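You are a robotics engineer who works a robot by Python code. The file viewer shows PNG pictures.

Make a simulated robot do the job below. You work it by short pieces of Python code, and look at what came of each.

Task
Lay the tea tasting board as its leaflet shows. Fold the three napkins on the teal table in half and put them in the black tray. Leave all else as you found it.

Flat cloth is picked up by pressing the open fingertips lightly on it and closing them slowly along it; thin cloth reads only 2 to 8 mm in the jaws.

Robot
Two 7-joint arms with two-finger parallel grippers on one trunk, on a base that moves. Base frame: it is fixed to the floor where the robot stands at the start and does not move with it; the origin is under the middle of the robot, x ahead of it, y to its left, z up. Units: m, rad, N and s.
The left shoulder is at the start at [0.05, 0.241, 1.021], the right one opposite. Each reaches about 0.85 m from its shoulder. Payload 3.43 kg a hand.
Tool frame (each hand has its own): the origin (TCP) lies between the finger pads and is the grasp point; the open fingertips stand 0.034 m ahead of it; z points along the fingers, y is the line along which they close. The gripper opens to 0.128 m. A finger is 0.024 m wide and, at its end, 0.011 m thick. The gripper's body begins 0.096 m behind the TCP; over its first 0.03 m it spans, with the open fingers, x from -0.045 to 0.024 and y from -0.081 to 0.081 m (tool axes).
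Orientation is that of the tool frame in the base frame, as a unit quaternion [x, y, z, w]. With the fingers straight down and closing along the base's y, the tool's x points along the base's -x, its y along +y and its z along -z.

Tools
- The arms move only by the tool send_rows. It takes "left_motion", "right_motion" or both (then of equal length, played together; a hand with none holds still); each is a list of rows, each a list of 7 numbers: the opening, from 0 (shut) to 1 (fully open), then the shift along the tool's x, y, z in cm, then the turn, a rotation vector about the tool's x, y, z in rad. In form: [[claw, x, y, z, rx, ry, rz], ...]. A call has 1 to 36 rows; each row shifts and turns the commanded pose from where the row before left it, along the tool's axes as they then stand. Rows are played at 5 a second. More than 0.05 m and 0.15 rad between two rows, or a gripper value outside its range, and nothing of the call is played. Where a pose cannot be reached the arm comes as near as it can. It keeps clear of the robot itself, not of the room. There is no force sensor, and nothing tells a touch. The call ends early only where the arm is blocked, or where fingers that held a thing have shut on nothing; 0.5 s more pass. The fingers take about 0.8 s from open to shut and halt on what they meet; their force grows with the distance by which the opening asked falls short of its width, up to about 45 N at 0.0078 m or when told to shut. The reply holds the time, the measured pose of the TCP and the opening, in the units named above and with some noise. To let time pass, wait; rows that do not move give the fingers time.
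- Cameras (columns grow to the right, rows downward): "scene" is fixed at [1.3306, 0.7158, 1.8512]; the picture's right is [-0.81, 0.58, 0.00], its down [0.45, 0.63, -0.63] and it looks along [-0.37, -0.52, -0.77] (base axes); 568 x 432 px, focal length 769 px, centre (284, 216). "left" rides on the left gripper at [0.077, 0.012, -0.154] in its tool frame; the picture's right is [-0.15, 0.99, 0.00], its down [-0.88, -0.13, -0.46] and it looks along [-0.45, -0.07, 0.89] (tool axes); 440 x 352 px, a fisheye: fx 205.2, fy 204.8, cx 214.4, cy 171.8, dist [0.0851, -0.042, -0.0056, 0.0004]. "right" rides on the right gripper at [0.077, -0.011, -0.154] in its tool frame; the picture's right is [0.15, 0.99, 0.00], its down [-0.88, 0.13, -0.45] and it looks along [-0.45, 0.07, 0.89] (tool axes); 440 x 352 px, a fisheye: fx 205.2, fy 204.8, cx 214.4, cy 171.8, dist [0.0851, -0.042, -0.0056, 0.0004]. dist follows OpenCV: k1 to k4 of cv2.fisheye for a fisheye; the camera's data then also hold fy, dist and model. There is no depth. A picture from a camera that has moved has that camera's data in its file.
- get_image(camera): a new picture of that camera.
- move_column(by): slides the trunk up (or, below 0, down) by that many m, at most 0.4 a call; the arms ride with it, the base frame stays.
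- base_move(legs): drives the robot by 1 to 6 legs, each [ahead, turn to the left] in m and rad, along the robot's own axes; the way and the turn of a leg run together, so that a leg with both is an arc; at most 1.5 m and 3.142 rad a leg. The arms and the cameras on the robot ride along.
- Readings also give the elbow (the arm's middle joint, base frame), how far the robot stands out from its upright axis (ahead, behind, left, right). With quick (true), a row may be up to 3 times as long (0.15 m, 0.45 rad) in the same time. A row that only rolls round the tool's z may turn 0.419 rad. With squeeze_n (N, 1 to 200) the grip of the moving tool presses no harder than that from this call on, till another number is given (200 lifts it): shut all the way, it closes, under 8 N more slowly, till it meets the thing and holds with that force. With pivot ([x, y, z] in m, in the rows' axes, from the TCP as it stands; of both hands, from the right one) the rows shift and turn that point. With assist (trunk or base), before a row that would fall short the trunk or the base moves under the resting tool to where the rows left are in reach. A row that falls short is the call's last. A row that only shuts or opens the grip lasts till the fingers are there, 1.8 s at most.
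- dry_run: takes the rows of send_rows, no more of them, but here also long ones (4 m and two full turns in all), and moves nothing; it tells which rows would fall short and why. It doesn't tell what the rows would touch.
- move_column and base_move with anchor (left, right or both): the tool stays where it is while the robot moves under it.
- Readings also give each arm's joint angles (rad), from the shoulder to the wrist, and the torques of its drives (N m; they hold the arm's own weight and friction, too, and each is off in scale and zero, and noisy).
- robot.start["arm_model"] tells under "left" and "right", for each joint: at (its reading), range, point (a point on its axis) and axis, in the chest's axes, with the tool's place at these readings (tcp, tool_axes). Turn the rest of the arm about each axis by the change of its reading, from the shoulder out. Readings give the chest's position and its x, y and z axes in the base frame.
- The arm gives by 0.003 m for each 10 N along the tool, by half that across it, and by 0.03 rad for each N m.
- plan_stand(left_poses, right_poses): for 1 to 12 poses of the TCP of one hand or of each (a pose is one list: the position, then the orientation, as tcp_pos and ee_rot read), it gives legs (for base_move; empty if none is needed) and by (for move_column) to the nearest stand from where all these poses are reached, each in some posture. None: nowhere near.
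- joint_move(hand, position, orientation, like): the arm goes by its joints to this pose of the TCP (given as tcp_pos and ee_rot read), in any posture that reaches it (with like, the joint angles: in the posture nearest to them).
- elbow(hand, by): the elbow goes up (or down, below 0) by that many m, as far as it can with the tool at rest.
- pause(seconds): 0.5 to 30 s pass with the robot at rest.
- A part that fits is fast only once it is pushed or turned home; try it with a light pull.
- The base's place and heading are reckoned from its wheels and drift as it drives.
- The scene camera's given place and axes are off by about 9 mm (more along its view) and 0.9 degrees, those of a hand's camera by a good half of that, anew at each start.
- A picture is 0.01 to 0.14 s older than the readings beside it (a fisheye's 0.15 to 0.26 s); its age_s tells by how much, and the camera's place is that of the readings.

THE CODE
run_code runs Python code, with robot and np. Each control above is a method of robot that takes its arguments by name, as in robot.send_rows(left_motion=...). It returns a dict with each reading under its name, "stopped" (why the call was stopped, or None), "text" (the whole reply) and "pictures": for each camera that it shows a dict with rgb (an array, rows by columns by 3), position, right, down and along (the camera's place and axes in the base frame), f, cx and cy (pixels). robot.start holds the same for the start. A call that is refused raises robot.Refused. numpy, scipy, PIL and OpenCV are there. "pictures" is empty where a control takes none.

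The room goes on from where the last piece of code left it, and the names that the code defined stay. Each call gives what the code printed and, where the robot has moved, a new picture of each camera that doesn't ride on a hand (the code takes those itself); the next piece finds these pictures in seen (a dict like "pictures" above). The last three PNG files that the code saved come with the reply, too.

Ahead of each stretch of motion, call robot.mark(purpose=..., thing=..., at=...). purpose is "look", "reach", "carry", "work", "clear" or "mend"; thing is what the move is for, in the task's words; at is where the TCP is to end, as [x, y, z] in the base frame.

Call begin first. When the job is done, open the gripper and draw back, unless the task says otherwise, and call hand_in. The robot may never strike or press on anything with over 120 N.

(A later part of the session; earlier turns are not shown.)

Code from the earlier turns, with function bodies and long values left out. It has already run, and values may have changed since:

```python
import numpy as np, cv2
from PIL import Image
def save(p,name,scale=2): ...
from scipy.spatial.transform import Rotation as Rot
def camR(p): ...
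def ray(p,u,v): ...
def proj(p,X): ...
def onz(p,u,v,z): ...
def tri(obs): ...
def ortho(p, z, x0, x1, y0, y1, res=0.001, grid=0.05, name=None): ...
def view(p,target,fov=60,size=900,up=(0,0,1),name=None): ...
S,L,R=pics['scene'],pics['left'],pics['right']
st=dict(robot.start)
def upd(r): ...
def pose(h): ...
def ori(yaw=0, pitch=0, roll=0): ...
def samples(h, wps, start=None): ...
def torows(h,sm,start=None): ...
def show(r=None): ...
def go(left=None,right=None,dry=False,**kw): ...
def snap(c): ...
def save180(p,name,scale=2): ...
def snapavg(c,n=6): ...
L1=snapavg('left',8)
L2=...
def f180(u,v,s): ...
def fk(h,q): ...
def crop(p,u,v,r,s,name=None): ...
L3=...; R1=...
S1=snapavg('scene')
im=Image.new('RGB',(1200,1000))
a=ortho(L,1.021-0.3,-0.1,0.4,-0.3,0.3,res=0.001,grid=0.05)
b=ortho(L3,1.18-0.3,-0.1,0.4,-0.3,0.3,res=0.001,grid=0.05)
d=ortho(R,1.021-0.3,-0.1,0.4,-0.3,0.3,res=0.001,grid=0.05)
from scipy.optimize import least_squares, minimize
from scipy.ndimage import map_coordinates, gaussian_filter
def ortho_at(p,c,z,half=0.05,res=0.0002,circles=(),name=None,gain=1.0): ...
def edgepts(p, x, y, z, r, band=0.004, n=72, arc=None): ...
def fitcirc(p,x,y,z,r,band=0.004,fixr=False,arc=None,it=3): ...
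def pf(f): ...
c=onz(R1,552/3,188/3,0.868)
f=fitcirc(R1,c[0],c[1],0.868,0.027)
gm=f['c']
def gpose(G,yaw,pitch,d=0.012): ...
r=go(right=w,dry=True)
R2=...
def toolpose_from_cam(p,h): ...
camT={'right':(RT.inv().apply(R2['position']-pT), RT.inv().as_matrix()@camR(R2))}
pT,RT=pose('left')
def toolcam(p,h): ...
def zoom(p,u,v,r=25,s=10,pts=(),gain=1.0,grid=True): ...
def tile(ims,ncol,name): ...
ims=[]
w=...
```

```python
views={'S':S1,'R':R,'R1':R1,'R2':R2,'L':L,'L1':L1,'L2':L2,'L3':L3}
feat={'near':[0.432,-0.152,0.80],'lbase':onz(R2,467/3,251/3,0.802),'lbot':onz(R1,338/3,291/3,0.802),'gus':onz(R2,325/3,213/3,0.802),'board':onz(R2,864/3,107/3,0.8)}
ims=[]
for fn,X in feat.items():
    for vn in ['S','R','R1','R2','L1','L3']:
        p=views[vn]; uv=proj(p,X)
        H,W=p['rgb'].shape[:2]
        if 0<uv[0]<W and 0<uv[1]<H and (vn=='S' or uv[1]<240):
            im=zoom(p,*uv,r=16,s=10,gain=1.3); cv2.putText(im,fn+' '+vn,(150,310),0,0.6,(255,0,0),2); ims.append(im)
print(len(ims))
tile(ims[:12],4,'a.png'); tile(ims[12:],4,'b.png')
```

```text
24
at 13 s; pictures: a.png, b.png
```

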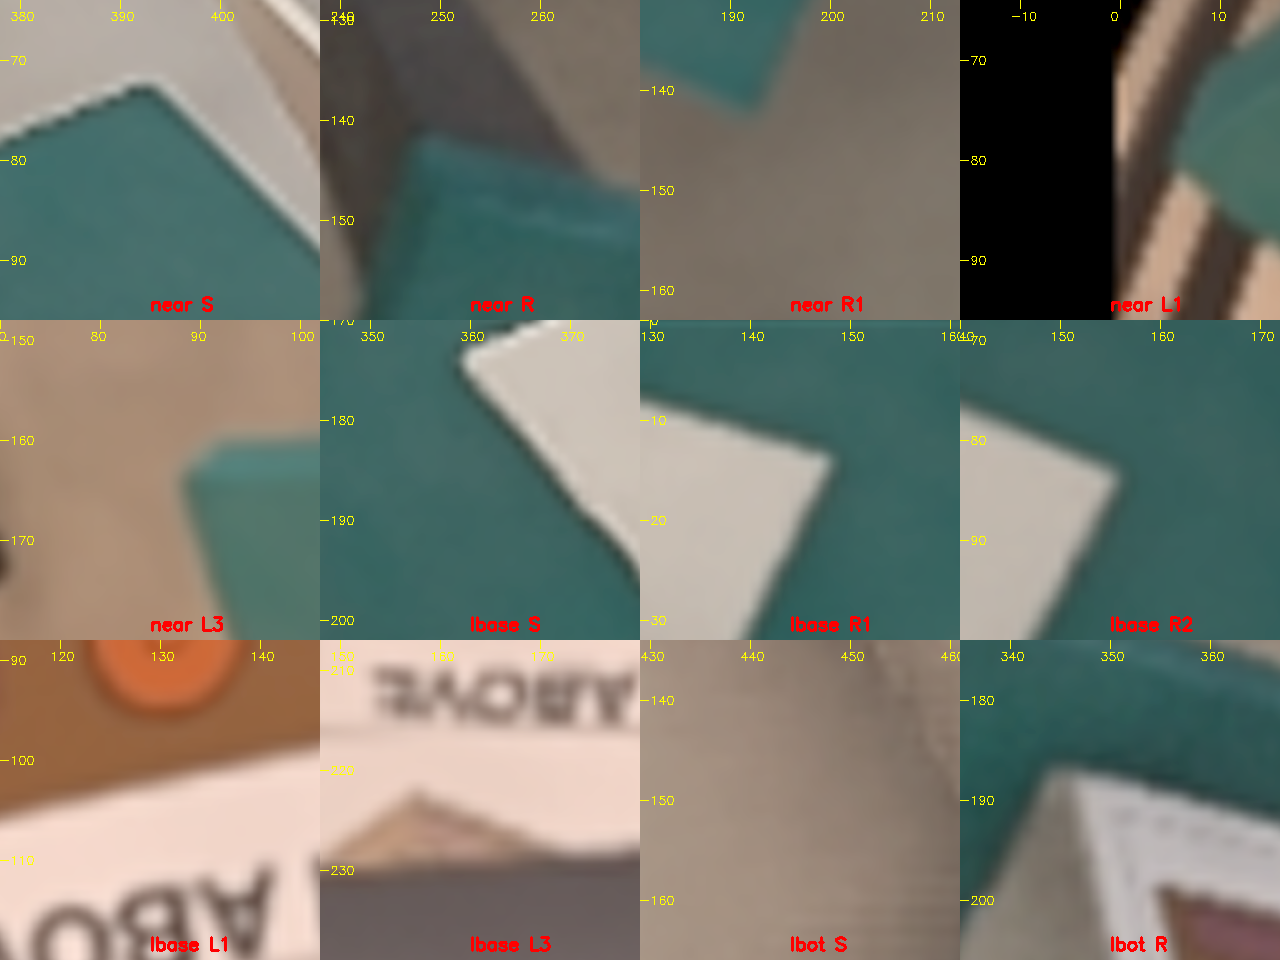

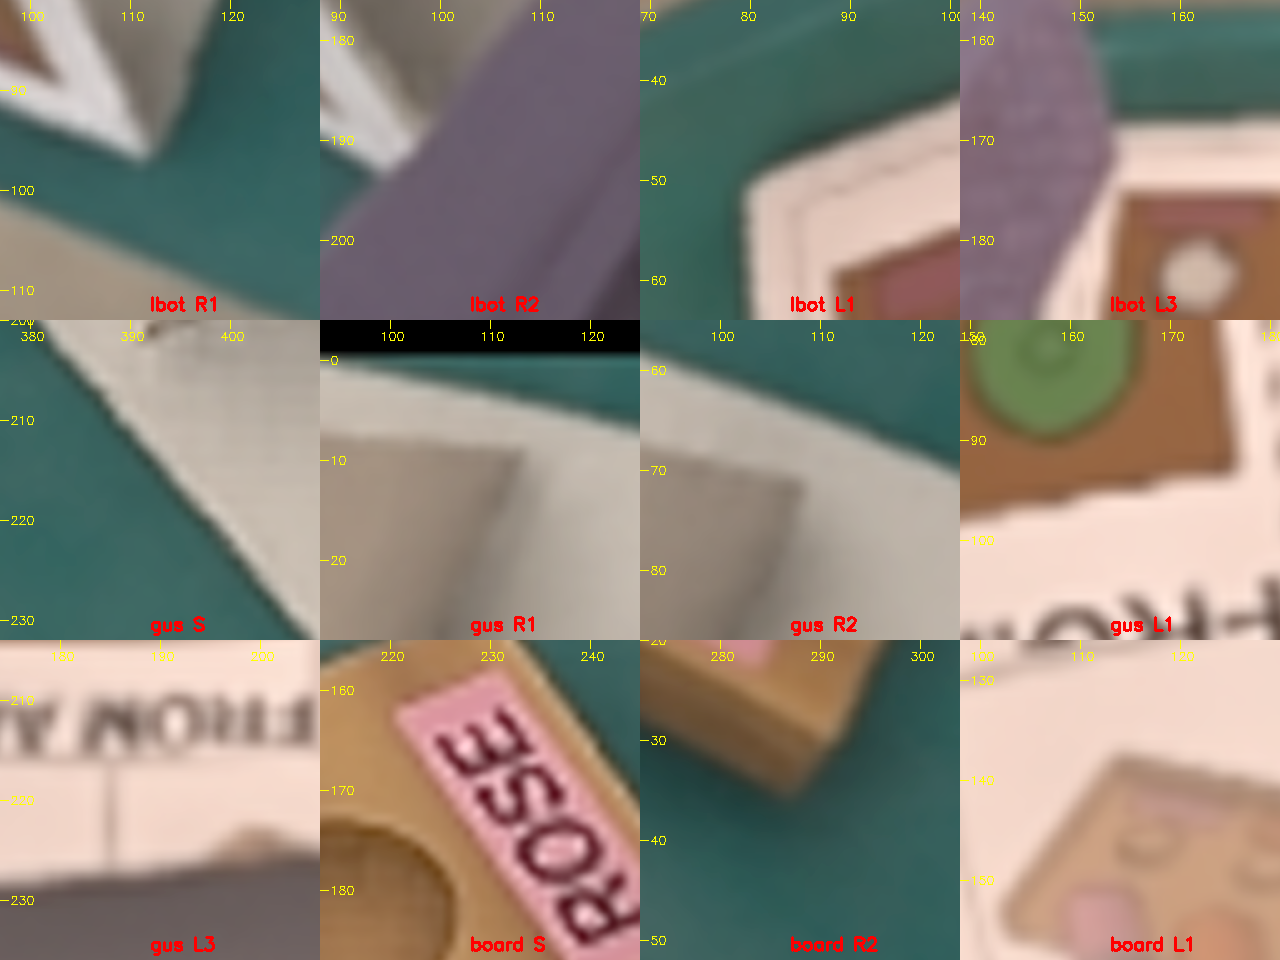

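```python
def edgepts(p,x,y,z,r,band=0.004,n=72,arc=None,mode='any',ch=(1,1,1)):
    img=p['rgb'].astype(float); a=np.linspace(0,2*np.pi,n,endpoint=False) if arc is None else np.radians(np.linspace(arc[0],arc[1],n))
    rr=np.arange(r-band,r+band+1e-9,0.0001)
    P=np.stack([x+np.outer(np.cos(a),rr),y+np.outer(np.sin(a),rr),np.full((n,len(rr)),z)],-1)
    uv=proj(p,P)
    V=np.stack([map_coordinates(img[...,k],[uv[...,1],uv[...,0]],order=3,mode='nearest') for k in range(3)],-1)
    V=gaussian_filter(V,(0,3,0),mode='nearest')
    if mode=='any': G=np.linalg.norm(np.gradient(V,axis=1),axis=-1)
    else:
        Y=V@np.array(ch,float)
        G={'up':np.gradient(Y,axis=1),'down':-np.gradient(Y,axis=1),'ridge':Y}[mode]
    i=G.argmax(1); ok=(i>2)&(i<len(rr)-3)
    return uv[np.arange(n),i][ok],G[np.arange(n),i][ok]
def fitcirc(p,x,y,z,r,band=0.004,fixr=False,it=3,**kw):
    for k in range(it):
        uv,g=edgepts(p,x,y,z,r,band if k==0 else max(band*0.6,0.0018),**kw)
        Q=np.array([onz(p,u,v,z)[:2] for u,v in uv])
        f=lambda s:np.hypot(Q[:,0]-s[0],Q[:,1]-s[1])-(r if fixr else s[2])
        s=least_squares(f,[x,y,r],loss='cauchy',f_scale=0.0004); x,y=s.x[:2]
        if not fixr: r=s.x[2]
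    res=np.abs(f(s.x))
    return dict(c=np.array([x,y,z]),r=r,med=np.median(res),uv=uv[res<0.001],n=int((res<0.001).sum()))
OBS=[]
def addobs(n,v,u,w,sig=0.5): OBS.append((n,v,u,w,sig))
for n,v,u,w,s in [('near','S',393.2,72.2,.5),('near','R',248.3,146.8,.8),('near','R1',192.4,143.2,.5),('near','L1',5,81,1),('near','L3',87.7,163.8,.7),
 ('lbase','S',358.8,173.6,.5),('lbase','R1',148.6,13.8,.4),('lbase','R2',156.1,83.4,.4),
 ('lbot','R',347.6,186.6,1),('lbot','R1',111.7,97.3,.7),('lbot','L1',79.5,50.6,.7),
 ('gus','R1',113.7,9,.5),('gus','R2',108.6,71.3,.5),('gus','S',392,201.8,.8),
 ('btop','R2',290.8,29.6,.6),('btop','S',230.3,151.6,.7),
 ('ltop','S',394.3,52,.7),('ltop','L2',*f180(1229,719,3),.7),('far','S',68.7,203.3,.6),('far','L2',*f180(1036,641,3),.8),
 ('ocup','S',244.5,409.8,.5),('ocup','L2',*f180(763,699,3),.6),
 ('leg1','R1',1028/3,351/3,1),('leg1','R2',1045/3,559/3,1),('leg1','R',152/2,271/2,1),('leg1','S',118,155,1.5),('leg1','L3',*f180(742,360,2),1),
 ('leg2','R1',1009/3,385/3,1),('leg2','R2',1027/3,598/3,1),('leg2','R',152/2,244/2,1),('leg2','S',143,146,1.5),('leg2','L3',*f180(748,380,2),1),
 ('leg3','R1',1128/3,138/3,1),('leg3','R2',1124/3,322/3,1)]: addobs(n,v,u,w,s)
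for n,v,u,w in [('gmug','R1',552/3,188/3),('gmug','R2',632/3,488/3),('gmug','S',358,94.8),('gmug','L1',*f180(755,451,2)),('pmug','R2',748/3,192/3),('pmug','S',298.7,123)]:
    c=onz(views[v],u,w,0.868); f=fitcirc(views[v],c[0],c[1],0.868,0.0255,mode='ridge'); print(n,v,end=' '); pf(f)
    addobs(n,v,*proj(views[v],f['c']),0.3 if v!='L1' else 0.7)
camof=lambda v:{'S':'scene','R':'right','L':'left'}[v[0]]
def corr(p,d):
    q=dict(p); C=camR(p); q['position']=p['position']+C@d[:3]
    C2=C@Rot.from_rotvec(d[3:]).as_matrix(); q['right'],q['down'],q['along']=C2.T; return q
TIP=[('right',0.128,-1,-1,143.0,158.6),('right',0.128,-1,1,143.6,136.5),('right',0.128,1,-1,269.7,174.8),('right',0.128,1,1,275.3,154.3),
     ('right',0.0926,-1,-1,160.5,160.8),('right',0.0926,-1,1,161.6,138.4),('right',0.0926,1,-1,252.8,172.3),('right',0.0926,1,1,258.4,151.4)]
CAL={c:np.zeros(6) for c in('scene','right','left')}
def bundle(verbose=True):
    names=sorted(set(o[0] for o in OBS))
    X0=[tri([(corr(views[o[1]],CAL[camof(o[1])]),o[2],o[3]) for o in OBS if o[0]==n])[0] for n in names]
    def res(s):
        cal={'scene':s[:6],'right':s[6:12],'left':s[12:18]}; X=s[19:].reshape(-1,3); out=[]
        cv={v:corr(views[v],cal[camof(v)]) for v in set(o[1] for o in OBS)}
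        for n,v,u,w,sg in OBS: out+=list((proj(cv[v],X[names.index(n)])-[u,w])/sg)
        for h,wd,sy,sx,u,w in TIP:
            out+=list((proj(corr(toolcam(R1,h),cal[h]),[sx*0.012,sy*(wd/2+s[18]),0.034])-[u,w])/0.5)
        out+=list(s[:3]/0.009)+list(s[3:6]/0.012)+list(s[6:9]/0.005)+list(s[9:12]/0.008)+list(s[12:15]/0.005)+list(s[15:18]/0.008)+[s[18]/0.001]
        return np.array(out)
    s=least_squares(res,np.r_[np.zeros(19),np.ravel(X0)],loss='soft_l1')
    sd=np.sqrt(np.diag(np.linalg.inv(s.jac.T@s.jac)))
    for i,c in enumerate(('scene','right','left')): CAL[c]=s.x[6*i:6*i+6]; print(c,np.round(CAL[c]*1000,1),np.round(sd[6*i:6*i+6]*1000,1))
    print('padoff',s.x[18])
    X=dict(zip(names,s.x[19:].reshape(-1,3)))
    if verbose:
        for i,n in enumerate(names): print(n,np.round(X[n],4),np.round(sd[19+3*i:22+3*i]*1000,1))
        print(np.round(s.fun,1))
    return X
PT=bundle()
```

```text
gmug R1 [ 0.5892 -0.0839  0.868 ] r 0.0261 med 0.21mm n 72
gmug R2 [ 0.5868 -0.0816  0.868 ] r 0.0260 med 0.30mm n 71
gmug S [ 0.5738 -0.1031  0.868 ] r 0.0268 med 0.24mm n 61
gmug L1 [ 0.5808 -0.0788  0.868 ] r 0.0275 med 0.24mm n 33
pmug R2 [ 0.7205 -0.0852  0.868 ] r 0.0261 med 0.18mm n 72
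pmug S [ 0.7117 -0.1057  0.868 ] r 0.0267 med 0.23mm n 72
scene [-7.5 17.5 -0.1 -4.2  3.2 -0.1] [7.7 8.1 7.7 5.1 5.2 4.4]
right [ 2.1 -0.7  5.1 -1.7 13.7 -6.8] [0.6 0.7 1.9 3.7 2.6 3.7]
left [  6.   -8.2  -8.8 -14.8   0.6  -7. ] [4.8 4.8 4.8 7.3 4.7 8.3]
padoff 0.0004364167693206523
btop [ 0.8488 -0.1362  0.817 ] [2.3 1.5 3.1]
far [ 1.1399 -0.2189  0.7889] [3.6 6.4 7.5]
gmug [ 0.589  -0.0875  0.8559] [0.5 0.6 3. ]
gus [0.6739 0.118  0.7975] [1.4 1.7 3.2]
lbase [0.6773 0.0311 0.7963] [1.2 1.2 3.2]
lbot [0.4831 0.0519 0.7999] [2.3 2.1 3.7]
leg1 [ 0.7668 -1.0064  0.0145] [ 5.9 13.5 17.1]
leg2 [ 0.6785 -0.9982  0.0104] [ 5.7 14.7 18.7]
leg3 [ 1.5099 -1.2544 -0.1863] [ 97.2 118.4 138.2]
ltop [0.6347 0.0356 1.0584] [2.7 3.  3.8]
near [ 0.438  -0.1501  0.7937] [1.  1.6 3. ]
ocup [1.1146 0.311  0.8359] [4.  3.9 7.5]
pmug [ 0.7267 -0.0899  0.8563] [1.3 0.6 2.8]
[ 0.  -0.2  3.1 -0.4  1.5 -0.6 -1.1 -0.7  0.1  0.7  0.1  0.1 -6.4  1.3
  1.8 -0.6 -1.8  1.6 -0.5  1.2  0.2 -0.2 -6.9  3.3  0.6 -0.5 -0.9  0.
 -0.5  0.1 -0.5 -0.4  0.1  0.6 -1.1  0.6  0.   0.1 -0.2  0.2  0.1  0.1
 -0.5  0.3  0.5 -4.1  0.1  1.3 -0.4 -0.4  0.3  0.2  0.7  0.2  0.7 -3.9
  0.5  0.8 -0.1 -0.9  0.4  0.2  0.6  0.3  0.5 -2.8 -0.3  2.2 -2.1 -0.
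  1.1  0.1  0.  -0.2  1.8 -2.3  0.1 -0.   0.1  0.1  0.3 -1.   0.1 -2.6
 -1.6  1.9  0.2  0.6 -0.3 -0.6  0.1 -1.8 -0.3  2.3  0.1  0.7 -0.8  1.9
 -0.  -0.4  0.3 -0.   0.4 -0.1  1.  -0.2  1.7 -0.8  1.2 -1.6 -1.8 -1.9
  0.1 -0.9  0.4]
at 13 s; pictures: none, as the robot has not moved
```

```python
def corr(p,d):
    q=dict(p); C=camR(p); q['position']=p['position']+C@d[:3]
    C2=C@Rot.from_rotvec(d[3:6]).as_matrix(); q['right'],q['down'],q['along']=C2.T
    if len(d)>6:
        q['f']=p['f']*(1+d[6]); q['cx']=p['cx']+d[7]*200; q['cy']=p['cy']+d[8]*200
        if 'fy' in p: q['fy']=p['fy']*(1+d[6]); q['dist']=p['dist']+np.array([d[9],0,0,0])
    return q
def bundle(verbose=True,intr=(0.02,0.02,0.02,0.03),usetip=1,loss='soft_l1',only=None,pos=0.005):
    O=[o for o in OBS if only is None or camof(o[1]) in only]
    names=sorted(n for n in set(o[0] for o in O) if sum(o[0]==n for o in O)>1); O=[o for o in O if o[0] in names]
    X0=[tri([(corr(views[o[1]],CAL[camof(o[1])]),o[2],o[3]) for o in O if o[0]==n])[0] for n in names]
    pri=np.r_[[0.009]*3,[0.012]*3,[1e-5]*4,[pos]*3,[0.008]*3,intr,[pos]*3,[0.008]*3,intr,0.001]
    def res(s):
        cal={'scene':s[:10],'right':s[10:20],'left':s[20:30]}; X=s[31:].reshape(-1,3); out=[]
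        cv={v:corr(views[v],cal[camof(v)]) for v in set(o[1] for o in O)}
        for n,v,u,w,sg in O: out+=list((proj(cv[v],X[names.index(n)])-[u,w])/sg)
        for h,wd,sy,sx,u,w in TIP:
            out+=list(usetip*(proj(corr(toolcam(R1,h),cal[h]),[sx*0.012,sy*(wd/2+s[30]),0.034])-[u,w])/0.5)
        return np.r_[out,s[:31]/pri]
    s=least_squares(res,np.r_[np.zeros(31),np.ravel(X0)],loss=loss,x_scale=np.r_[pri,np.full(3*len(names),0.005)])
    sd=np.sqrt(np.diag(np.linalg.inv(s.jac.T@s.jac)))
    print('cost',s.cost)
    for i,c in enumerate(('scene','right','left')): CAL[c]=s.x[10*i:10*i+10]; print(c,np.round(CAL[c]*1000,1),np.round(sd[10*i:10*i+10]*1000,1))
    print('padoff',s.x[30])
    X=dict(zip(names,s.x[31:].reshape(-1,3)))
    if verbose:
        for i,n in enumerate(names): print(n,np.round(X[n],4),np.round(sd[31+3*i:34+3*i]*1000,1),[(o[1],np.round(s.fun[2*j:2*j+2]*o[4],1).tolist()) for j,o in enumerate(O) if o[0]==n])
        print('tips',np.round(s.fun[2*len(O):2*len(O)+2*len(TIP)]*0.5,1))
    return X
np.set_printoptions(suppress=True,linewidth=200)
PT=bundle(loss='linear')
PT=bundle(loss='linear',intr=[1e-5]*4,usetip=0)
```

```text
cost 86.35860351768406
scene [ 0.1 19.2  4.1 -1.4 -2.   5.   0.  -0.   0.   0. ] [5.7 5.6 7.3 3.8 3.9 3.9 0.  0.  0.  0. ]
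right [  2.5  -1.6   9.9   6.3  34.5  -7.6 -20.6  22.8 -11.7   6.3] [0.5 0.6 2.2 7.  6.5 2.2 8.4 7.1 6.8 7.9]
left [  5.2 -10.3  -1.3  -3.1  -0.9  -0.6  -0.5   0.5 -18.1 -14.8] [ 3.6  2.9  3.9  7.1  7.4  6.3 10.6  9.4  9.   8.3]
padoff 0.0002187994809719261
btop [ 0.8477 -0.1349  0.8206] [1.9 1.2 2.5] [('R2', [-0.1, 0.0]), ('S', [-0.1, -0.1])]
far [ 1.1374 -0.2196  0.7928] [3.2 6.  6.8] [('S', [0.0, 0.1]), ('L2', [-0.4, 0.3])]
gmug [ 0.5888 -0.0871  0.8578] [0.4 0.4 2. ] [('R1', [-0.2, 0.1]), ('R2', [0.1, -0.0]), ('S', [-0.1, -0.1]), ('L1', [0.8, -0.8])]
gus [0.6739 0.1176 0.799 ] [1.1 1.4 2.4] [('R1', [-1.6, 1.5]), ('R2', [1.1, -0.8]), ('S', [-0.7, 0.0])]
lbase [0.677  0.0312 0.7979] [0.9 0.8 2.3] [('S', [0.2, 0.1]), ('R1', [-1.3, 0.7]), ('R2', [1.1, -0.5])]
lbot [0.4827 0.0543 0.8018] [1.2 1.5 2.4] [('R', [-1.3, 1.5]), ('R1', [-0.5, 0.6]), ('L1', [-0.1, -0.4])]
leg1 [ 0.7655 -1.0194  0.0187] [ 4.3 11.7 14.1] [('R1', [0.3, -2.5]), ('R2', [-0.1, 1.1]), ('R', [-0.3, -1.1]), ('S', [-0.0, -0.6]), ('L3', [0.3, 0.1])]
leg2 [ 0.6765 -1.0117  0.0138] [ 3.9 12.2 14.7] [('R1', [0.5, -2.5]), ('R2', [0.3, 0.5]), ('R', [0.1, -1.7]), ('S', [0.3, -0.7]), ('L3', [0.2, 0.2])]
leg3 [ 1.5148 -1.2569 -0.1653] [ 83.3 100.3 117.1] [('R1', [0.8, -1.9]), ('R2', [-0.6, 1.8])]
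ltop [0.6329 0.0364 1.0584] [1.9 2.4 2.8] [('S', [0.0, 0.3]), ('L2', [-0.4, 0.3])]
near [ 0.4374 -0.1504  0.7938] [0.8 0.8 2.2] [('S', [0.0, 0.1]), ('R', [2.3, -0.7]), ('R1', [1.3, -0.1]), ('L1', [0.1, 0.1]), ('L3', [-0.1, 0.4])]
ocup [1.1134 0.3112 0.8413] [3.  3.2 5.8] [('S', [0.0, 0.0]), ('L2', [-0.2, 0.1])]
pmug [ 0.7257 -0.0892  0.8585] [1.  0.5 2. ] [('R2', [0.1, -0.0]), ('S', [0.1, 0.1])]
tips [ 0.1 -0.5 -0.1 -1.5 -0.9  1.1  0.1  0.4 -0.1 -0.3  0.1 -1.  -0.3  1.3  0.   0.5]
cost 66.38361956333266
scene [ 1.1 11.3  8.3 -4.1 -0.4 -5.7  0.  -0.  -0.  -0. ] [5.9 5.4 7.2 3.6 3.9 3.7 0.  0.  0.  0. ]
right [  3.6   3.6   4.7   3.   17.3 -23.9  -0.    0.   -0.   -0. ] [1.2 1.3 1.9 2.9 2.5 2.6 0.  0.  0.  0. ]
left [  1.7  -7.1  -9.8 -11.8   2.5 -14.8  -0.   -0.   -0.   -0. ] [3.4 3.  2.8 4.6 3.5 5.4 0.  0.  0.  0. ]
padoff 1.0014083511087056e-18
btop [ 0.8446 -0.1346  0.8226] [2.4 1.5 2.8] [('R2', [-0.0, 0.0]), ('S', [-0.0, -0.0])]
far [ 1.1342 -0.2149  0.7955] [3.5 5.7 6.7] [('S', [-0.0, -0.0]), ('L2', [0.1, -0.1])]
gmug [ 0.5863 -0.0898  0.8611] [1.  0.9 2.6] [('R1', [0.3, -0.2]), ('R2', [-0.3, 0.1]), ('S', [-0.1, -0.3]), ('L1', [1.1, -0.9])]
gus [0.6685 0.1139 0.8013] [1.7 1.7 2.9] [('R1', [-1.3, 1.4]), ('R2', [0.8, -0.7]), ('S', [-1.0, 0.1])]
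lbase [0.6725 0.0283 0.8006] [1.5 1.3 2.8] [('S', [0.0, 0.1]), ('R1', [-0.9, 0.6]), ('R2', [0.7, -0.4])]
lbot [0.4784 0.0499 0.8053] [1.3 1.7 3.1] [('R', [-1.8, 1.6]), ('R1', [-0.8, 0.6]), ('L1', [-0.1, -0.4])]
leg1 [ 0.7714 -0.9931  0.0333] [ 4.5 11.3 14.7] [('R1', [0.8, -2.7]), ('R2', [-0.5, 2.7]), ('R', [-0.5, -0.7]), ('S', [0.1, 0.2]), ('L3', [0.9, 0.9])]
leg2 [ 0.6842 -0.9859  0.0296] [ 4.  11.6 15.3] [('R1', [1.0, -2.5]), ('R2', [-0.1, 2.3]), ('R', [-0.1, -1.2]), ('S', [0.2, 0.2]), ('L3', [0.7, 1.0])]
leg3 [ 1.5242 -1.2334 -0.1748] [ 82.5  96.  115.7] [('R1', [1.1, -2.5]), ('R2', [-0.7, 2.4])]
ltop [0.6331 0.0351 1.0643] [1.8 2.4 3.3] [('S', [0.1, 0.4]), ('L2', [-0.6, 0.4])]
near [ 0.4374 -0.1518  0.7998] [0.8 0.8 3.2] [('S', [0.0, -0.0]), ('R', [0.8, -0.7]), ('R1', [0.3, -0.5]), ('L1', [-0.7, -0.2]), ('L3', [-0.5, 0.5])]
ocup [1.1054 0.3097 0.841 ] [3.6 3.  5.8] [('S', [0.0, 0.0]), ('L2', [-0.2, 0.1])]
pmug [ 0.7227 -0.0906  0.8609] [1.6 1.1 2.5] [('R2', [0.2, -0.0]), ('S', [0.2, 0.1])]
tips [-0. -0. -0. -0. -0. -0. -0. -0. -0. -0. -0. -0. -0. -0. -0. -0.]
at 13 s; pictures: none, as the robot has not moved
```

```python
DV={}
def bundle(verbose=True,intr=[1e-5]*4,usetip=1,loss='linear',only=None,pos=0.005,vs=(0.0007,0.005)):
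    O=[o for o in OBS if only is None or camof(o[1]) in only]
    names=sorted(n for n in set(o[0] for o in O) if sum(o[0]==n for o in O)>1); O=[o for o in O if o[0] in names]
    vn=sorted(set(o[1] for o in O)-{'S'})
    X0=[tri([(corr(views[o[1]],CAL[camof(o[1])]),o[2],o[3]) for o in O if o[0]==n])[0] for n in names]
    pri=np.r_[[0.009]*3,[0.012]*3,[1e-5]*4,[pos]*3,[0.008]*3,intr,[pos]*3,[0.008]*3,intr,0.001,([vs[0]]*3+[vs[1]]*3)*len(vn)]; N=len(pri)
    def res(s):
        cal={'scene':s[:10],'right':s[10:20],'left':s[20:30]}; X=s[N:].reshape(-1,3); out=[]
        cv={v:corr(views[v],cal[camof(v)]) for v in set(o[1] for o in O)}
        for i,v in enumerate(vn): cv[v]=corr(cv[v],s[31+6*i:37+6*i])
        for n,v,u,w,sg in O: out+=list((proj(cv[v],X[names.index(n)])-[u,w])/sg)
        for h,wd,sy,sx,u,w in TIP:
            out+=list(usetip*(proj(corr(toolcam(R1,h),cal[h]),[sx*0.012,sy*(wd/2+s[30]),0.034])-[u,w])/0.5)
        return np.r_[out,s[:N]/pri]
    s=least_squares(res,np.r_[np.zeros(N),np.ravel(X0)],loss=loss,x_scale=np.r_[pri,np.full(3*len(names),0.005)])
    sd=np.sqrt(np.diag(np.linalg.inv(s.jac.T@s.jac)))
    print('cost',s.cost)
    for i,c in enumerate(('scene','right','left')): CAL[c]=s.x[10*i:10*i+10]; print(c,np.round(CAL[c]*1000,1),np.round(sd[10*i:10*i+10]*1000,1))
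    print('padoff',s.x[30])
    for i,v in enumerate(vn): DV[v]=s.x[31+6*i:37+6*i]; print(v,np.round(DV[v]*1000,1))
    X=dict(zip(names,s.x[N:].reshape(-1,3)))
    if verbose:
        for i,n in enumerate(names): print(n,np.round(X[n],4),np.round(sd[N+3*i:N+3+3*i]*1000,1),[(o[1],np.round(s.fun[2*j:2*j+2]*o[4],1).tolist()) for j,o in enumerate(O) if o[0]==n])
        print('tips',np.round(s.fun[2*len(O):2*len(O)+2*len(TIP)]*0.5,1))
    return X
PT=bundle()
for i in range(4):
    r=robot.get_image(camera='right'); p=r['pictures']['right']; print(p['position'],p['right'],p['along'],r.get('right_ee_rot'))
```

```text
cost 31.808667003081688
scene [ -9.6   2.1   3.3 -10.9   3.1   8.8   0.   -0.   -0.   -0. ] [6.  6.3 7.4 4.3 4.2 4.6 0.  0.  0.  0. ]
right [ 3.  -0.2  3.5 -0.   9.   1.1 -0.   0.  -0.  -0. ] [0.8 0.8 1.7 4.1 3.4 2.5 0.  0.  0.  0. ]
left [ 2.8 -0.8 -4.1 -4.  -3.1 -3.4 -0.   0.  -0.  -0. ] [3.3 3.1 3.4 5.8 4.7 5.8 0.  0.  0.  0. ]
padoff 0.0008710402254914828
L1 [ 0.2 -0.2 -0.1  4.   2.1  3.2]
L2 [-0.1  0.1 -0.  -3.3 -5.7 -3. ]
L3 [ 0.   0.1  0.  -2.3  2.4 -1.6]
R [ 0.4  0.1 -0.1  0.5  0.5  4.3]
R1 [  0.    0.4  -0.    1.1   7.5 -20.2]
R2 [ 0.4 -0.2  0.3 -3.3  5.9  5.1]
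btop [ 0.8464 -0.1411  0.8205] [2.3 1.8 2.9] [('R2', [-0.3, 0.1]), ('S', [-0.3, -0.3])]
far [ 1.1353 -0.2314  0.7883] [3.7 8.9 9.9] [('S', [0.0, 0.1]), ('L2', [-0.2, 0.2])]
gmug [ 0.5889 -0.0887  0.8598] [1.  1.  2.5] [('R1', [0.2, 0.1]), ('R2', [-0.0, -0.1]), ('S', [0.2, -0.1]), ('L1', [0.8, 0.0])]
gus [0.6752 0.1135 0.801 ] [1.7 1.9 2.8] [('R1', [-0.6, 0.2]), ('R2', [0.1, 0.1]), ('S', [-1.3, 0.1])]
lbase [0.6775 0.0278 0.8002] [1.5 1.5 2.7] [('S', [0.1, 0.0]), ('R1', [-0.3, 0.0]), ('R2', [0.2, -0.0])]
lbot [0.4827 0.0511 0.8035] [1.6 1.8 2.9] [('R', [-0.9, 0.8]), ('R1', [-0.4, 0.3]), ('L1', [-0.1, -0.2])]
leg1 [ 0.761  -1.02    0.0026] [ 5.2 13.2 16. ] [('R1', [0.4, -0.6]), ('R2', [-0.2, 0.5]), ('R', [-0.7, 0.0]), ('S', [0.5, 0.4]), ('L3', [0.3, 0.0])]
leg2 [ 0.672  -1.0114 -0.0018] [ 5.  13.6 16.7] [('R1', [0.4, -0.7]), ('R2', [0.2, 0.0]), ('R', [-0.4, -0.4]), ('S', [0.7, 0.3]), ('L3', [0.3, 0.1])]
leg3 [ 1.3841 -1.1065 -0.0074] [65.9 79.  94.7] [('R1', [0.2, -0.5]), ('R2', [-0.1, 0.5])]
ltop [0.6339 0.0327 1.0627] [3.3 3.5 4.2] [('S', [0.0, 0.1]), ('L2', [-0.1, 0.1])]
near [ 0.4383 -0.1511  0.7951] [1.3 1.3 2.9] [('S', [-0.2, -0.0]), ('R', [1.4, -0.2]), ('R1', [0.6, -0.2]), ('L1', [-1.2, -0.6]), ('L3', [-0.1, 0.2])]
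ocup [1.1129 0.3004 0.8359] [3.6 4.  8.1] [('S', [0.0, 0.0]), ('L2', [-0.2, 0.1])]
pmug [ 0.7254 -0.0933  0.86  ] [1.5 1.2 2.4] [('R2', [0.0, -0.0]), ('S', [0.0, 0.0])]
tips [ 0.3 -0.  -0.  -0.6 -0.6  0.4  0.  -0.2 -0.1 -0.  -0.2 -0.4  0.1  0.7  0.   0.1]
[ 0.5826 -0.0732  1.108 ] [ 0.3391 -0.9389  0.058 ] [-0.0188 -0.0684 -0.9975] None
[ 0.5826 -0.0732  1.108 ] [ 0.3391 -0.9389  0.058 ] [-0.0188 -0.0684 -0.9975] None
[ 0.5826 -0.0732  1.108 ] [ 0.3391 -0.9389  0.058 ] [-0.0188 -0.0684 -0.9975] None
[ 0.5826 -0.0732  1.108 ] [ 0.3391 -0.9389  0.058 ] [-0.0188 -0.0684 -0.9975] None
at 13 s; pictures: none, as the robot has not moved
```

```python
upd(robot.pause(seconds=0.5)); show()
R2b=snapavg('right'); print(R2b['position'],R2['position'],R2b['along'],R2['along'],R2b['right'],R2['right'],R2b['age_s'])
g1=cv2.cvtColor(R2['rgb'],cv2.COLOR_RGB2GRAY); g2=cv2.cvtColor(R2b['rgb'],cv2.COLOR_RGB2GRAY)
P=np.array([[156,83],[108,71],[290,30],[348,186],[342,199],[375,107],[210,162],[249,64],[161,139],[258,151]],np.float32)
Q,s_,e=cv2.calcOpticalFlowPyrLK(g1,g2,P,None,winSize=(21,21) ,maxLevel=1); Q[6]=cv2.calcOpticalFlowPyrLK(g1,g2,P[6:7],None,winSize=(55,55),maxLevel=1)[0][0]
print(np.round(Q-P,2))
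for p in(R2,R2b):
    pf(fitcirc(corr(p,CAL['right']),0.589,-0.088,0.86,0.026,mode='ridge'))
```

```text
left [0.3321 0.2495 1.1486] z [ 0.006  0.008 -1.   ] y [-0.006  1.     0.008] w 0.128 q [2.534, 0.991, -1.969, 2.065, 2.203, -1.723, 1.021] elb [0.162, 0.49, 1.328]
right [ 0.5793 -0.0846  0.9362] z [ 0.412  0.093 -0.906] y [ 0.211 -0.978 -0.004] w 0.0926 q [1.944, 0.353, -2.189, 1.602, -1.623, 0.848, 1.08] elb [0.33, -0.333, 1.278]
t 13.2 stopped None base [0.0034, -0.0014, 0.002] chest [0.0, 0.0, 1.1802] out [0.62, 0.28, 0.56, 0.4]
[ 0.5823 -0.0736  1.1083] [ 0.5826 -0.0732  1.108 ] [-0.0172 -0.0677 -0.9975] [-0.0188 -0.0684 -0.9975] [ 0.3395 -0.9388  0.0578] [ 0.3391 -0.9389  0.058 ] 0.204
[[ 0.21  2.7 ]
 [ 0.46  3.  ]
 [-0.61  2.  ]
 [ 1.3   1.77]
 [ 1.59  1.86]
 [ 0.6   1.36]
 [ 0.    2.41]
 [-0.82  1.66]
 [ 0.05 -0.14]
 [ 0.04  0.2 ]]
[ 0.5887 -0.0868  0.86  ] r 0.0266 med 0.29mm n 72
[ 0.5861 -0.088   0.86  ] r 0.0265 med 0.32mm n 72
at 13 s; pictures: scene
```

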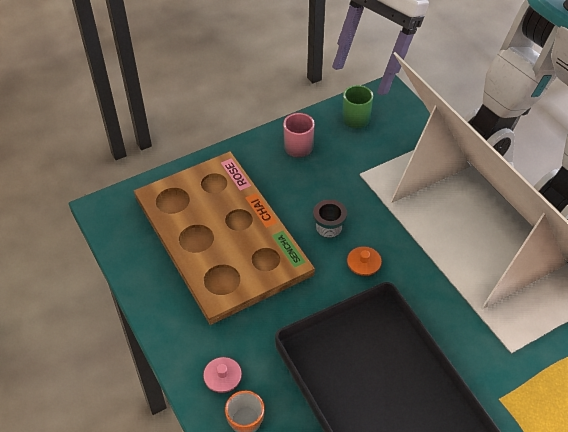

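```python
views['R2']=R2b
sh={'lbase':(0.21,2.7),'gus':(0.46,3.0),'btop':(-0.61,2.0),'leg1':(1.3,1.77),'leg2':(1.59,1.86),'leg3':(0.6,1.36),'gmug':(0,2.41),'pmug':(-0.82,1.66)}
OBS=[(n,v,u+sh[n][0],w+sh[n][1],s) if v=='R2' else (n,v,u,w,s) for n,v,u,w,s in OBS]
VS={'R1':(0.002,0.02),'L1':(0.002,0.01),'L2':(0.002,0.01),'L3':(0.002,0.01)}
import inspect
def bundle(verbose=True,intr=[1e-5]*4,usetip=1,loss='linear',only=None,pos=0.005,vs=(0.0005,0.002)):
    O=[o for o in OBS if only is None or camof(o[1]) in only]
    names=sorted(n for n in set(o[0] for o in O) if sum(o[0]==n for o in O)>1); O=[o for o in O if o[0] in names]
    vn=sorted(set(o[1] for o in O)-{'S'})
    X0=[tri([(corr(views[o[1]],CAL[camof(o[1])]),o[2],o[3]) for o in O if o[0]==n])[0] for n in names]
    pri=np.r_[[0.009]*3,[0.012]*3,[1e-5]*4,[pos]*3,[0.008]*3,intr,[pos]*3,[0.008]*3,intr,0.001,np.ravel([[VS.get(v,vs)[0]]*3+[VS.get(v,vs)[1]]*3 for v in vn])]; N=len(pri)
    def res(s):
        cal={'scene':s[:10],'right':s[10:20],'left':s[20:30]}; X=s[N:].reshape(-1,3); out=[]
        cv={v:corr(views[v],cal[camof(v)]) for v in set(o[1] for o in O)}
        for i,v in enumerate(vn): cv[v]=corr(cv[v],s[31+6*i:37+6*i])
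        for n,v,u,w,sg in O: out+=list((proj(cv[v],X[names.index(n)])-[u,w])/sg)
        for h,wd,sy,sx,u,w in TIP:
            out+=list(usetip*(proj(corr(toolcam(R1,h),cal[h]),[sx*0.012,sy*(wd/2+s[30]),0.034])-[u,w])/0.5)
        return np.r_[out,s[:N]/pri]
    s=least_squares(res,np.r_[np.zeros(N),np.ravel(X0)],loss=loss,x_scale=np.r_[pri,np.full(3*len(names),0.005)])
    sd=np.sqrt(np.diag(np.linalg.inv(s.jac.T@s.jac)))
    print('cost',s.cost)
    for i,c in enumerate(('scene','right','left')): CAL[c]=s.x[10*i:10*i+10]; print(c,np.round(CAL[c]*1000,1)[:6],np.round(sd[10*i:10*i+6]*1000,1))
    print('padoff',s.x[30])
    for i,v in enumerate(vn): DV[v]=s.x[31+6*i:37+6*i]; print(v,np.round(DV[v]*1000,1))
    X=dict(zip(names,s.x[N:].reshape(-1,3)))
    if verbose:
        for i,n in enumerate(names): print(n,np.round(X[n],4),np.round(sd[N+3*i:N+3+3*i]*1000,1),[(o[1],np.round(s.fun[2*j:2*j+2]*o[4],1).tolist()) for j,o in enumerate(O) if o[0]==n])
        print('tips',np.round(s.fun[2*len(O):2*len(O)+2*len(TIP)]*0.5,1))
    return X
PT=bundle()
Sc=corr(S1,CAL['scene'])
zr=PT['gmug'][2]
pf(fitcirc(corr(R2b,CAL['right']),0.587,-0.088,zr,0.028,band=0.003,mode='down'))
pf(fitcirc(corr(R2b,CAL['right']),0.587,-0.088,zr,0.024,band=0.003,mode='up'))
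```

```text
cost 15.371865048482448
scene [-1.   2.7  6.8 -9.8 -0.2  2.3] [5.8 6.5 7.5 4.3 4.  4.4]
right [3.4 0.3 2.6 1.9 7.1 3.4] [0.6 0.8 1.7 3.6 2.8 2.5]
left [ 0.5  0.1 -5.3  0.1 -0.3 -4.6] [3.4 3.3 3.7 6.4 5.7 6.3]
padoff 0.0011314831644269076
L1 [ 0.5 -0.2 -0.6  6.9  3.  -0. ]
L2 [-0.2  0.2 -0.1 -3.2 -4.9 -3.9]
L3 [-0.3  0.  -0.2 -3.5  1.4 -3.3]
R [ 0.3 -0.1 -0.   0.4  1.   0.1]
R1 [ -0.    0.8  -0.4  -3.1  13.1 -35. ]
R2 [ 0.3 -0.1  0.1  0.4  1.2 -0.3]
btop [ 0.8437 -0.1387  0.8211] [2.1 1.4 2.8] [('R2', [-0.2, 0.0]), ('S', [-0.2, -0.2])]
far [ 1.1324 -0.2268  0.7885] [ 4.3 13.4 15. ] [('S', [0.0, 0.0]), ('L2', [-0.2, 0.1])]
gmug [ 0.5867 -0.0883  0.8608] [0.7 0.7 2.5] [('R1', [0.1, 0.2]), ('R2', [0.1, -0.1]), ('S', [0.2, -0.0]), ('L1', [0.8, 0.2])]
gus [0.6709 0.1142 0.8022] [1.4 1.6 2.8] [('R1', [-0.3, 0.0]), ('R2', [-0.1, 0.2]), ('S', [-1.0, 0.1])]
lbase [0.674  0.0287 0.8014] [1.2 1.1 2.6] [('S', [0.2, 0.0]), ('R1', [-0.1, -0.1]), ('R2', [0.1, 0.0])]
lbot [0.4796 0.0501 0.8048] [1.4 1.7 2.8] [('R', [-0.4, 0.1]), ('R1', [-0.3, -0.2]), ('L1', [-0.2, -0.1])]
leg1 [ 0.7626 -1.0206  0.0018] [ 4.8 12.5 15.6] [('R1', [0.3, 0.3]), ('R2', [-0.2, 0.2]), ('R', [-0.2, 0.3]), ('S', [0.2, 0.3]), ('L3', [0.3, 0.1])]
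leg2 [ 0.6735 -1.0131 -0.0026] [ 4.4 12.9 16.4] [('R1', [0.3, 0.3]), ('R2', [0.1, -0.3]), ('R', [-0.1, -0.2]), ('S', [0.3, 0.2]), ('L3', [0.2, 0.2])]
leg3 [ 1.3636 -1.0694  0.0254] [65.4 78.1 93. ] [('R1', [-0.0, 0.1]), ('R2', [0.0, -0.1])]
ltop [0.6325 0.0345 1.0648] [5.3 5.5 6.3] [('S', [0.0, 0.0]), ('L2', [-0.0, 0.0])]
near [ 0.4369 -0.1521  0.7967] [1.1 1.  2.7] [('S', [-0.4, -0.1]), ('R', [1.3, -0.5]), ('R1', [0.3, -0.4]), ('L1', [-1.1, -0.5]), ('L3', [-0.2, -0.0])]
ocup [1.1067 0.3037 0.8372] [ 4.   5.3 11.8] [('S', [-0.0, -0.0]), ('L2', [0.0, -0.0])]
pmug [ 0.7232 -0.0911  0.8616] [1.3 0.9 2.4] [('R2', [0.1, -0.0]), ('S', [0.1, 0.1])]
tips [ 0.4  0.1 -0.  -0.4 -0.6  0.3 -0.1 -0.3 -0.2  0.1 -0.3 -0.2  0.1  0.6  0.   0. ]
[ 0.5862 -0.0878  0.8608] r 0.0283 med 0.22mm n 71
[ 0.5863 -0.088   0.8608] r 0.0245 med 0.23mm n 70
at 13 s; pictures: none, as the robot has not moved
```

```python
def look(c,n=4):
    upd(robot.pause(seconds=0.5)); raw=snapavg(c,n); p=corr(raw,CAL[c]); p['raw']=raw
    if c!='scene': p['tcp']=pose(c)
    return p
G=np.array([0.5863,-0.088,0.848])
go(right=[dict(**gpose(G+[0,0,0.03],12,25),v=0.025),dict(**gpose(G,12,25),v=0.015)])
go(right=[dict(g=0.0)],squeeze_n=20); show()
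R3=look('right'); save(R3,'a.png',3)
pf(fitcirc(R3,0.5863,-0.088,0.861,0.0263,mode='ridge'))
ZR=0.861
```

```text
right err mm [ 0.3 -0.2  0.4] deg 0.41 w 0.0926
right err mm [-0.4  0.1  0.2] deg 0.16 w 0.0553
left [0.3321 0.2495 1.1485] z [ 0.006  0.008 -1.   ] y [-0.006  1.     0.008] w 0.128 q [2.534, 0.991, -1.969, 2.066, 2.203, -1.723, 1.021] elb [0.162, 0.49, 1.328]
right [ 0.5812 -0.0892  0.8595] z [ 0.417  0.086 -0.905] y [ 0.211 -0.977  0.004] w 0.0553 q [1.761, 0.339, -2.199, 1.545, -1.822, 0.792, 1.169] elb [0.345, -0.329, 1.225]
t 16.9 stopped None base [0.0034, -0.0014, 0.002] chest [0.0, 0.0, 1.1804] out [0.61, 0.28, 0.56, 0.4]
[ 0.5868 -0.088   0.861 ] r 0.0272 med 0.34mm n 45
at 17 s; pictures: scene, a.png
```

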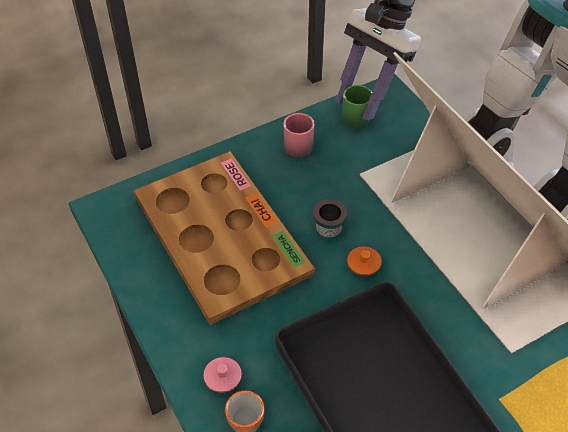

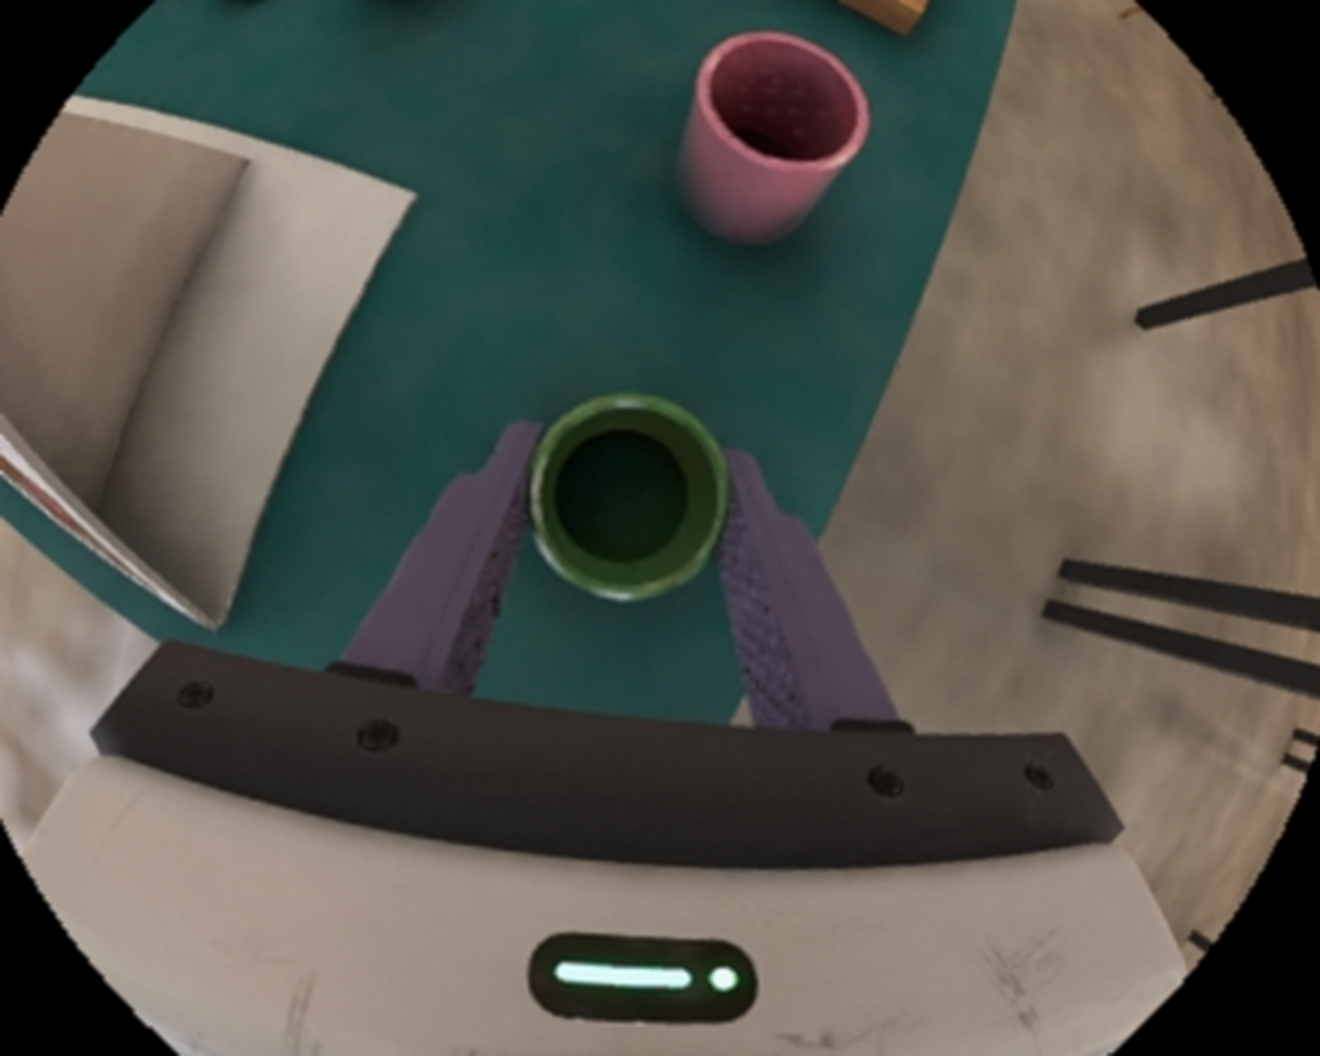

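```python
views['R3']=R3['raw']
ims=[zoom(R3,u/3,v/3,r=16,s=10,gain=1.3) for u,v in[(416,195),(250,160),(1138,318),(1063,568),(1045,609),(216,630),(925,12),(906,35)]]
tile(ims,4,'a.png')
for n,u,w in [('pmug',782/3,96/3),('gmug',629/3,496/3)]:
    c=onz(R3,u,w,0.861); f=fitcirc(R3,c[0],c[1],0.861,0.0245,band=0.003,mode='up'); pf(f); addobs(n,'R3',*proj(R3,f['c']),0.3 if n=='pmug' else 0.6)
TO=np.array([0.437,-0.152]); TA=np.radians(-5.9)
def t2b(u,v,z=None):
    p=TO+np.array([u*np.cos(TA)-v*np.sin(TA),u*np.sin(TA)+v*np.cos(TA)]); return p if z is None else np.r_[p,z]
def b2t(p):
    d=np.array(p[:2])-TO; return np.array([d[0]*np.cos(TA)+d[1]*np.sin(TA),-d[0]*np.sin(TA)+d[1]*np.cos(TA)])
Sc=corr(S1,CAL['scene']); L2c=corr(corr(L2,CAL['left']),DV['L2'])
for n,uv,z,r in [('hRp',(172,200.5),0.821,0.03),('hRo',(196.5,238.5),0.821,0.03),('hRg',(222,279.5),0.821,0.03),('hFp',(214,183.5),0.821,0.024),('hFo',(238.5,219.5),0.821,0.024),('hFg',(266,259.5),0.821,0.024),('strA',(330,213),0.845,0.029),('olid',(364.5,261),0.808,0.029),('plid',(222.5,374.5),0.808,0.029),('ocup',(244.5,409.5),0.84,0.029)]:
    c=onz(Sc,*uv,z); f=fitcirc(Sc,c[0],c[1],z,r); print(n,np.round(b2t(f['c']),3),end=' '); pf(f)
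for n,uv,z in [('omug',(464,871),0.861),('pcup',(462,802),0.84),('gcup',(533,760),0.84),('strC',(534,808),0.845),('strB',(700,715),0.845),('glid',(624,732),0.808),('ocup',(763,699),0.84),('plid',(816,710),0.808),('ltopL',(750,861),1.065),('ltopR',(1229,719),1.065),('farL',(310,735),0.8)]:
    c=onz(L2c,*f180(*uv,3),z); print(n,np.round(c,3),np.round(b2t(c),3))
```

```text
[ 0.7233 -0.0914  0.861 ] r 0.0244 med 0.10mm n 72
[ 0.5868 -0.0882  0.861 ] r 0.0246 med 0.11mm n 60
hRp [0.544 0.109] [ 0.9889 -0.0997  0.821 ] r 0.0293 med 0.17mm n 71
hRo [0.544 0.204] [ 0.9988 -0.0049  0.821 ] r 0.0293 med 0.11mm n 72
hRg [0.544 0.299] [1.0087 0.0899 0.821 ] r 0.0293 med 0.21mm n 72
hFp [0.463 0.109] [ 0.9091 -0.0914  0.821 ] r 0.0234 med 0.15mm n 70
hFo [0.464 0.204] [0.9191 0.0033 0.821 ] r 0.0234 med 0.23mm n 71
hFg [0.464 0.299] [0.929  0.0981 0.821 ] r 0.0233 med 0.19mm n 72
strA [0.331 0.283] [0.7957 0.0955 0.845 ] r 0.0282 med 0.16mm n 70
olid [0.319 0.373] [0.7925 0.1867 0.808 ] r 0.0282 med 0.17mm n 70
plid [0.616 0.443] [1.0956 0.2249 0.808 ] r 0.0282 med 0.15mm n 70
ocup [0.619 0.521] [1.1063 0.3026 0.84  ] r 0.0272 med 0.13mm n 72
omug [0.882 0.707 0.861] [0.354 0.9  ]
pcup [1.01  0.723 0.84 ] [0.48  0.929]
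gcup [1.069 0.631 0.84 ] [0.548 0.844]
strC [0.977 0.631 0.845] [0.456 0.834]
strB [1.092 0.4   0.845] [0.595 0.616]
glid [1.131 0.504 0.808] [0.623 0.724]
ocup [1.103 0.305 0.84 ] [0.616 0.523]
plid [1.09  0.228 0.808] [0.611 0.445]
ltopL [0.677 0.456 1.065] [0.177 0.629]
ltopR [0.632 0.035 1.065] [0.175 0.206]
farL [1.247 1.019 0.8  ] [0.686 1.248]
at 17 s; pictures: a.png
```

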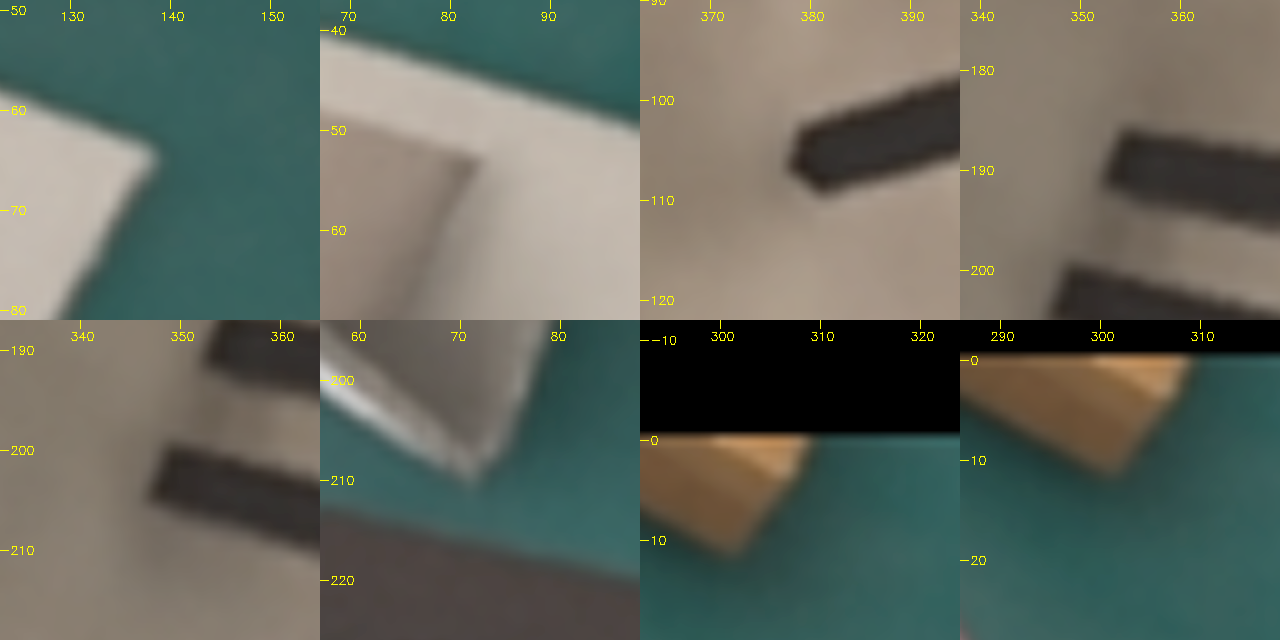

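```python
for n,u,w,s in [('lbase',139.1,64.3,.4),('gus',83.5,53,.5),('leg3',379.6,105.8,1),('leg1',354.2,189.2,1),('leg2',348.4,202.7,1),('lbot',70.8,210.3,1),('btop',306.2,4.2,.6)]: addobs(n,'R3',u,w,s)
PT=bundle(verbose=False); print({k:np.round(v,4).tolist() for k,v in PT.items()})
def base(): return np.array(st['robot x, y, heading'],float)
def arc_end(b,leg):
    d,a=leg
    if abs(a)<1e-6: return b+[d*np.cos(b[2]),d*np.sin(b[2]),0]
    r=d/a; return b+[r*(np.sin(b[2]+a)-np.sin(b[2])),-r*(np.cos(b[2]+a)-np.cos(b[2])),a]
def rel(p,Rr,bf,bt):
    # pose p,R that holds with base at bf -> same robot-relative pose with base at bt
    Z=Rot.from_euler('z',bt[2]-bf[2]); return Z.apply(np.array(p)-[bf[0],bf[1],0])+[bt[0],bt[1],0],Z*Rr
b0=base(); h0=b0[2]-TA; h1=np.radians(50); r_=(-0.228-b2t(b0)[0])/(np.sin(h1)-np.sin(h0)); leg=[r_*(h1-h0),h1-h0]
b1=arc_end(b0,leg); print(leg,b1,b2t(b1))
def shoulder(b,h='right'): 
    s=-1 if h=='right' else 1
    return b[:2]+Rot.from_euler('z',b[2]).apply([0.05,s*0.241,0])[:2]
print('shoulder',b2t(shoulder(b1)))
gp=gpose(t2b(0.46,0.27,0.93),10,25)
p,Rr=rel(gp['p'],gp['R'],b1,b0); print(p)
w=[dict(**gpose([0.586,-0.092,0.90],12,25),v=0.025),dict(**gpose([0.58,-0.16,0.93],5,25)),dict(p=p,R=Rr)]
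r=go(right=w,dry=True)
if 'every row' in r['text']:
    robot.mark(purpose='carry',thing='green mug',at=[1.009,0.09,0.87])
    go(right=w); show()
```

```text
cost 17.098986173332747
scene [ -1.4   2.1   5.2 -10.6   0.1   2.4] [5.7 6.2 7.2 4.2 3.9 4.1]
right [3.1 0.3 2.6 2.  8.2 3.4] [0.6 0.7 1.7 3.2 2.5 2.5]
left [ 0.7  0.1 -5.4  0.2 -0.2 -4.4] [3.3 3.3 3.7 6.4 5.6 6.3]
padoff 0.0011252040771389325
L1 [ 0.6 -0.2 -0.5  6.8  2.9  0.5]
L2 [-0.2  0.2 -0.1 -3.1 -4.8 -4.2]
L3 [-0.3  0.1 -0.2 -3.4  1.7 -3.2]
R [ 0.3 -0.1 -0.   0.5  0.9  0.1]
R1 [  0.1   0.7  -0.1  -3.1  12.1 -34.9]
R2 [ 0.3 -0.1  0.1  0.3  0.7 -0.1]
R3 [-0.1 -0.  -0.1  0.1  0.7 -0.2]
{'btop': [0.8439, -0.139, 0.8206], 'far': [1.133, -0.2271, 0.788], 'gmug': [0.5867, -0.0883, 0.8605], 'gus': [0.6712, 0.1143, 0.8016], 'lbase': [0.6738, 0.0289, 0.8009], 'lbot': [0.4797, 0.0505, 0.8046], 'leg1': [0.7631, -1.0211, -0.0004], 'leg2': [0.6736, -1.0138, -0.0052], 'leg3': [1.3822, -1.0891, 0.0001], 'ltop': [0.6325, 0.0345, 1.0648], 'near': [0.4369, -0.152, 0.7963], 'ocup': [1.1072, 0.3039, 0.8366], 'pmug': [0.7233, -0.0913, 0.8612]}
[np.float64(0.2539960270231777), np.float64(0.7676902001294993)] [0.23298622 0.09185935 0.7696902 ] [-0.228       0.22159649]
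shoulder [-0.01124391  0.1049869 ]
[ 0.47950289 -0.49353095  0.94087569]
14 rows: every row is in reach
right err mm [-0.4  0.  -0.8] deg 0.32 w 0.0552
left [0.3322 0.2496 1.1485] z [ 0.006  0.008 -1.   ] y [-0.006  1.     0.008] w 0.128 q [2.532, 0.991, -1.97, 2.068, 2.201, -1.721, 1.023] elb [0.162, 0.491, 1.329]
right [ 0.4791 -0.4935  0.9401] z [ 0.353 -0.239 -0.905] y [-0.562 -0.827 -0.001] w 0.0552 q [1.962, 1.4, -2.096, 1.852, -1.946, 1.21, 1.133] elb [0.119, -0.544, 1.199]
t 20.7 stopped None base [0.0034, -0.0014, 0.002] chest [0.0001, -0.0, 1.1813] out [0.52, 0.28, 0.56, 0.61]
at 21 s; pictures: scene
```

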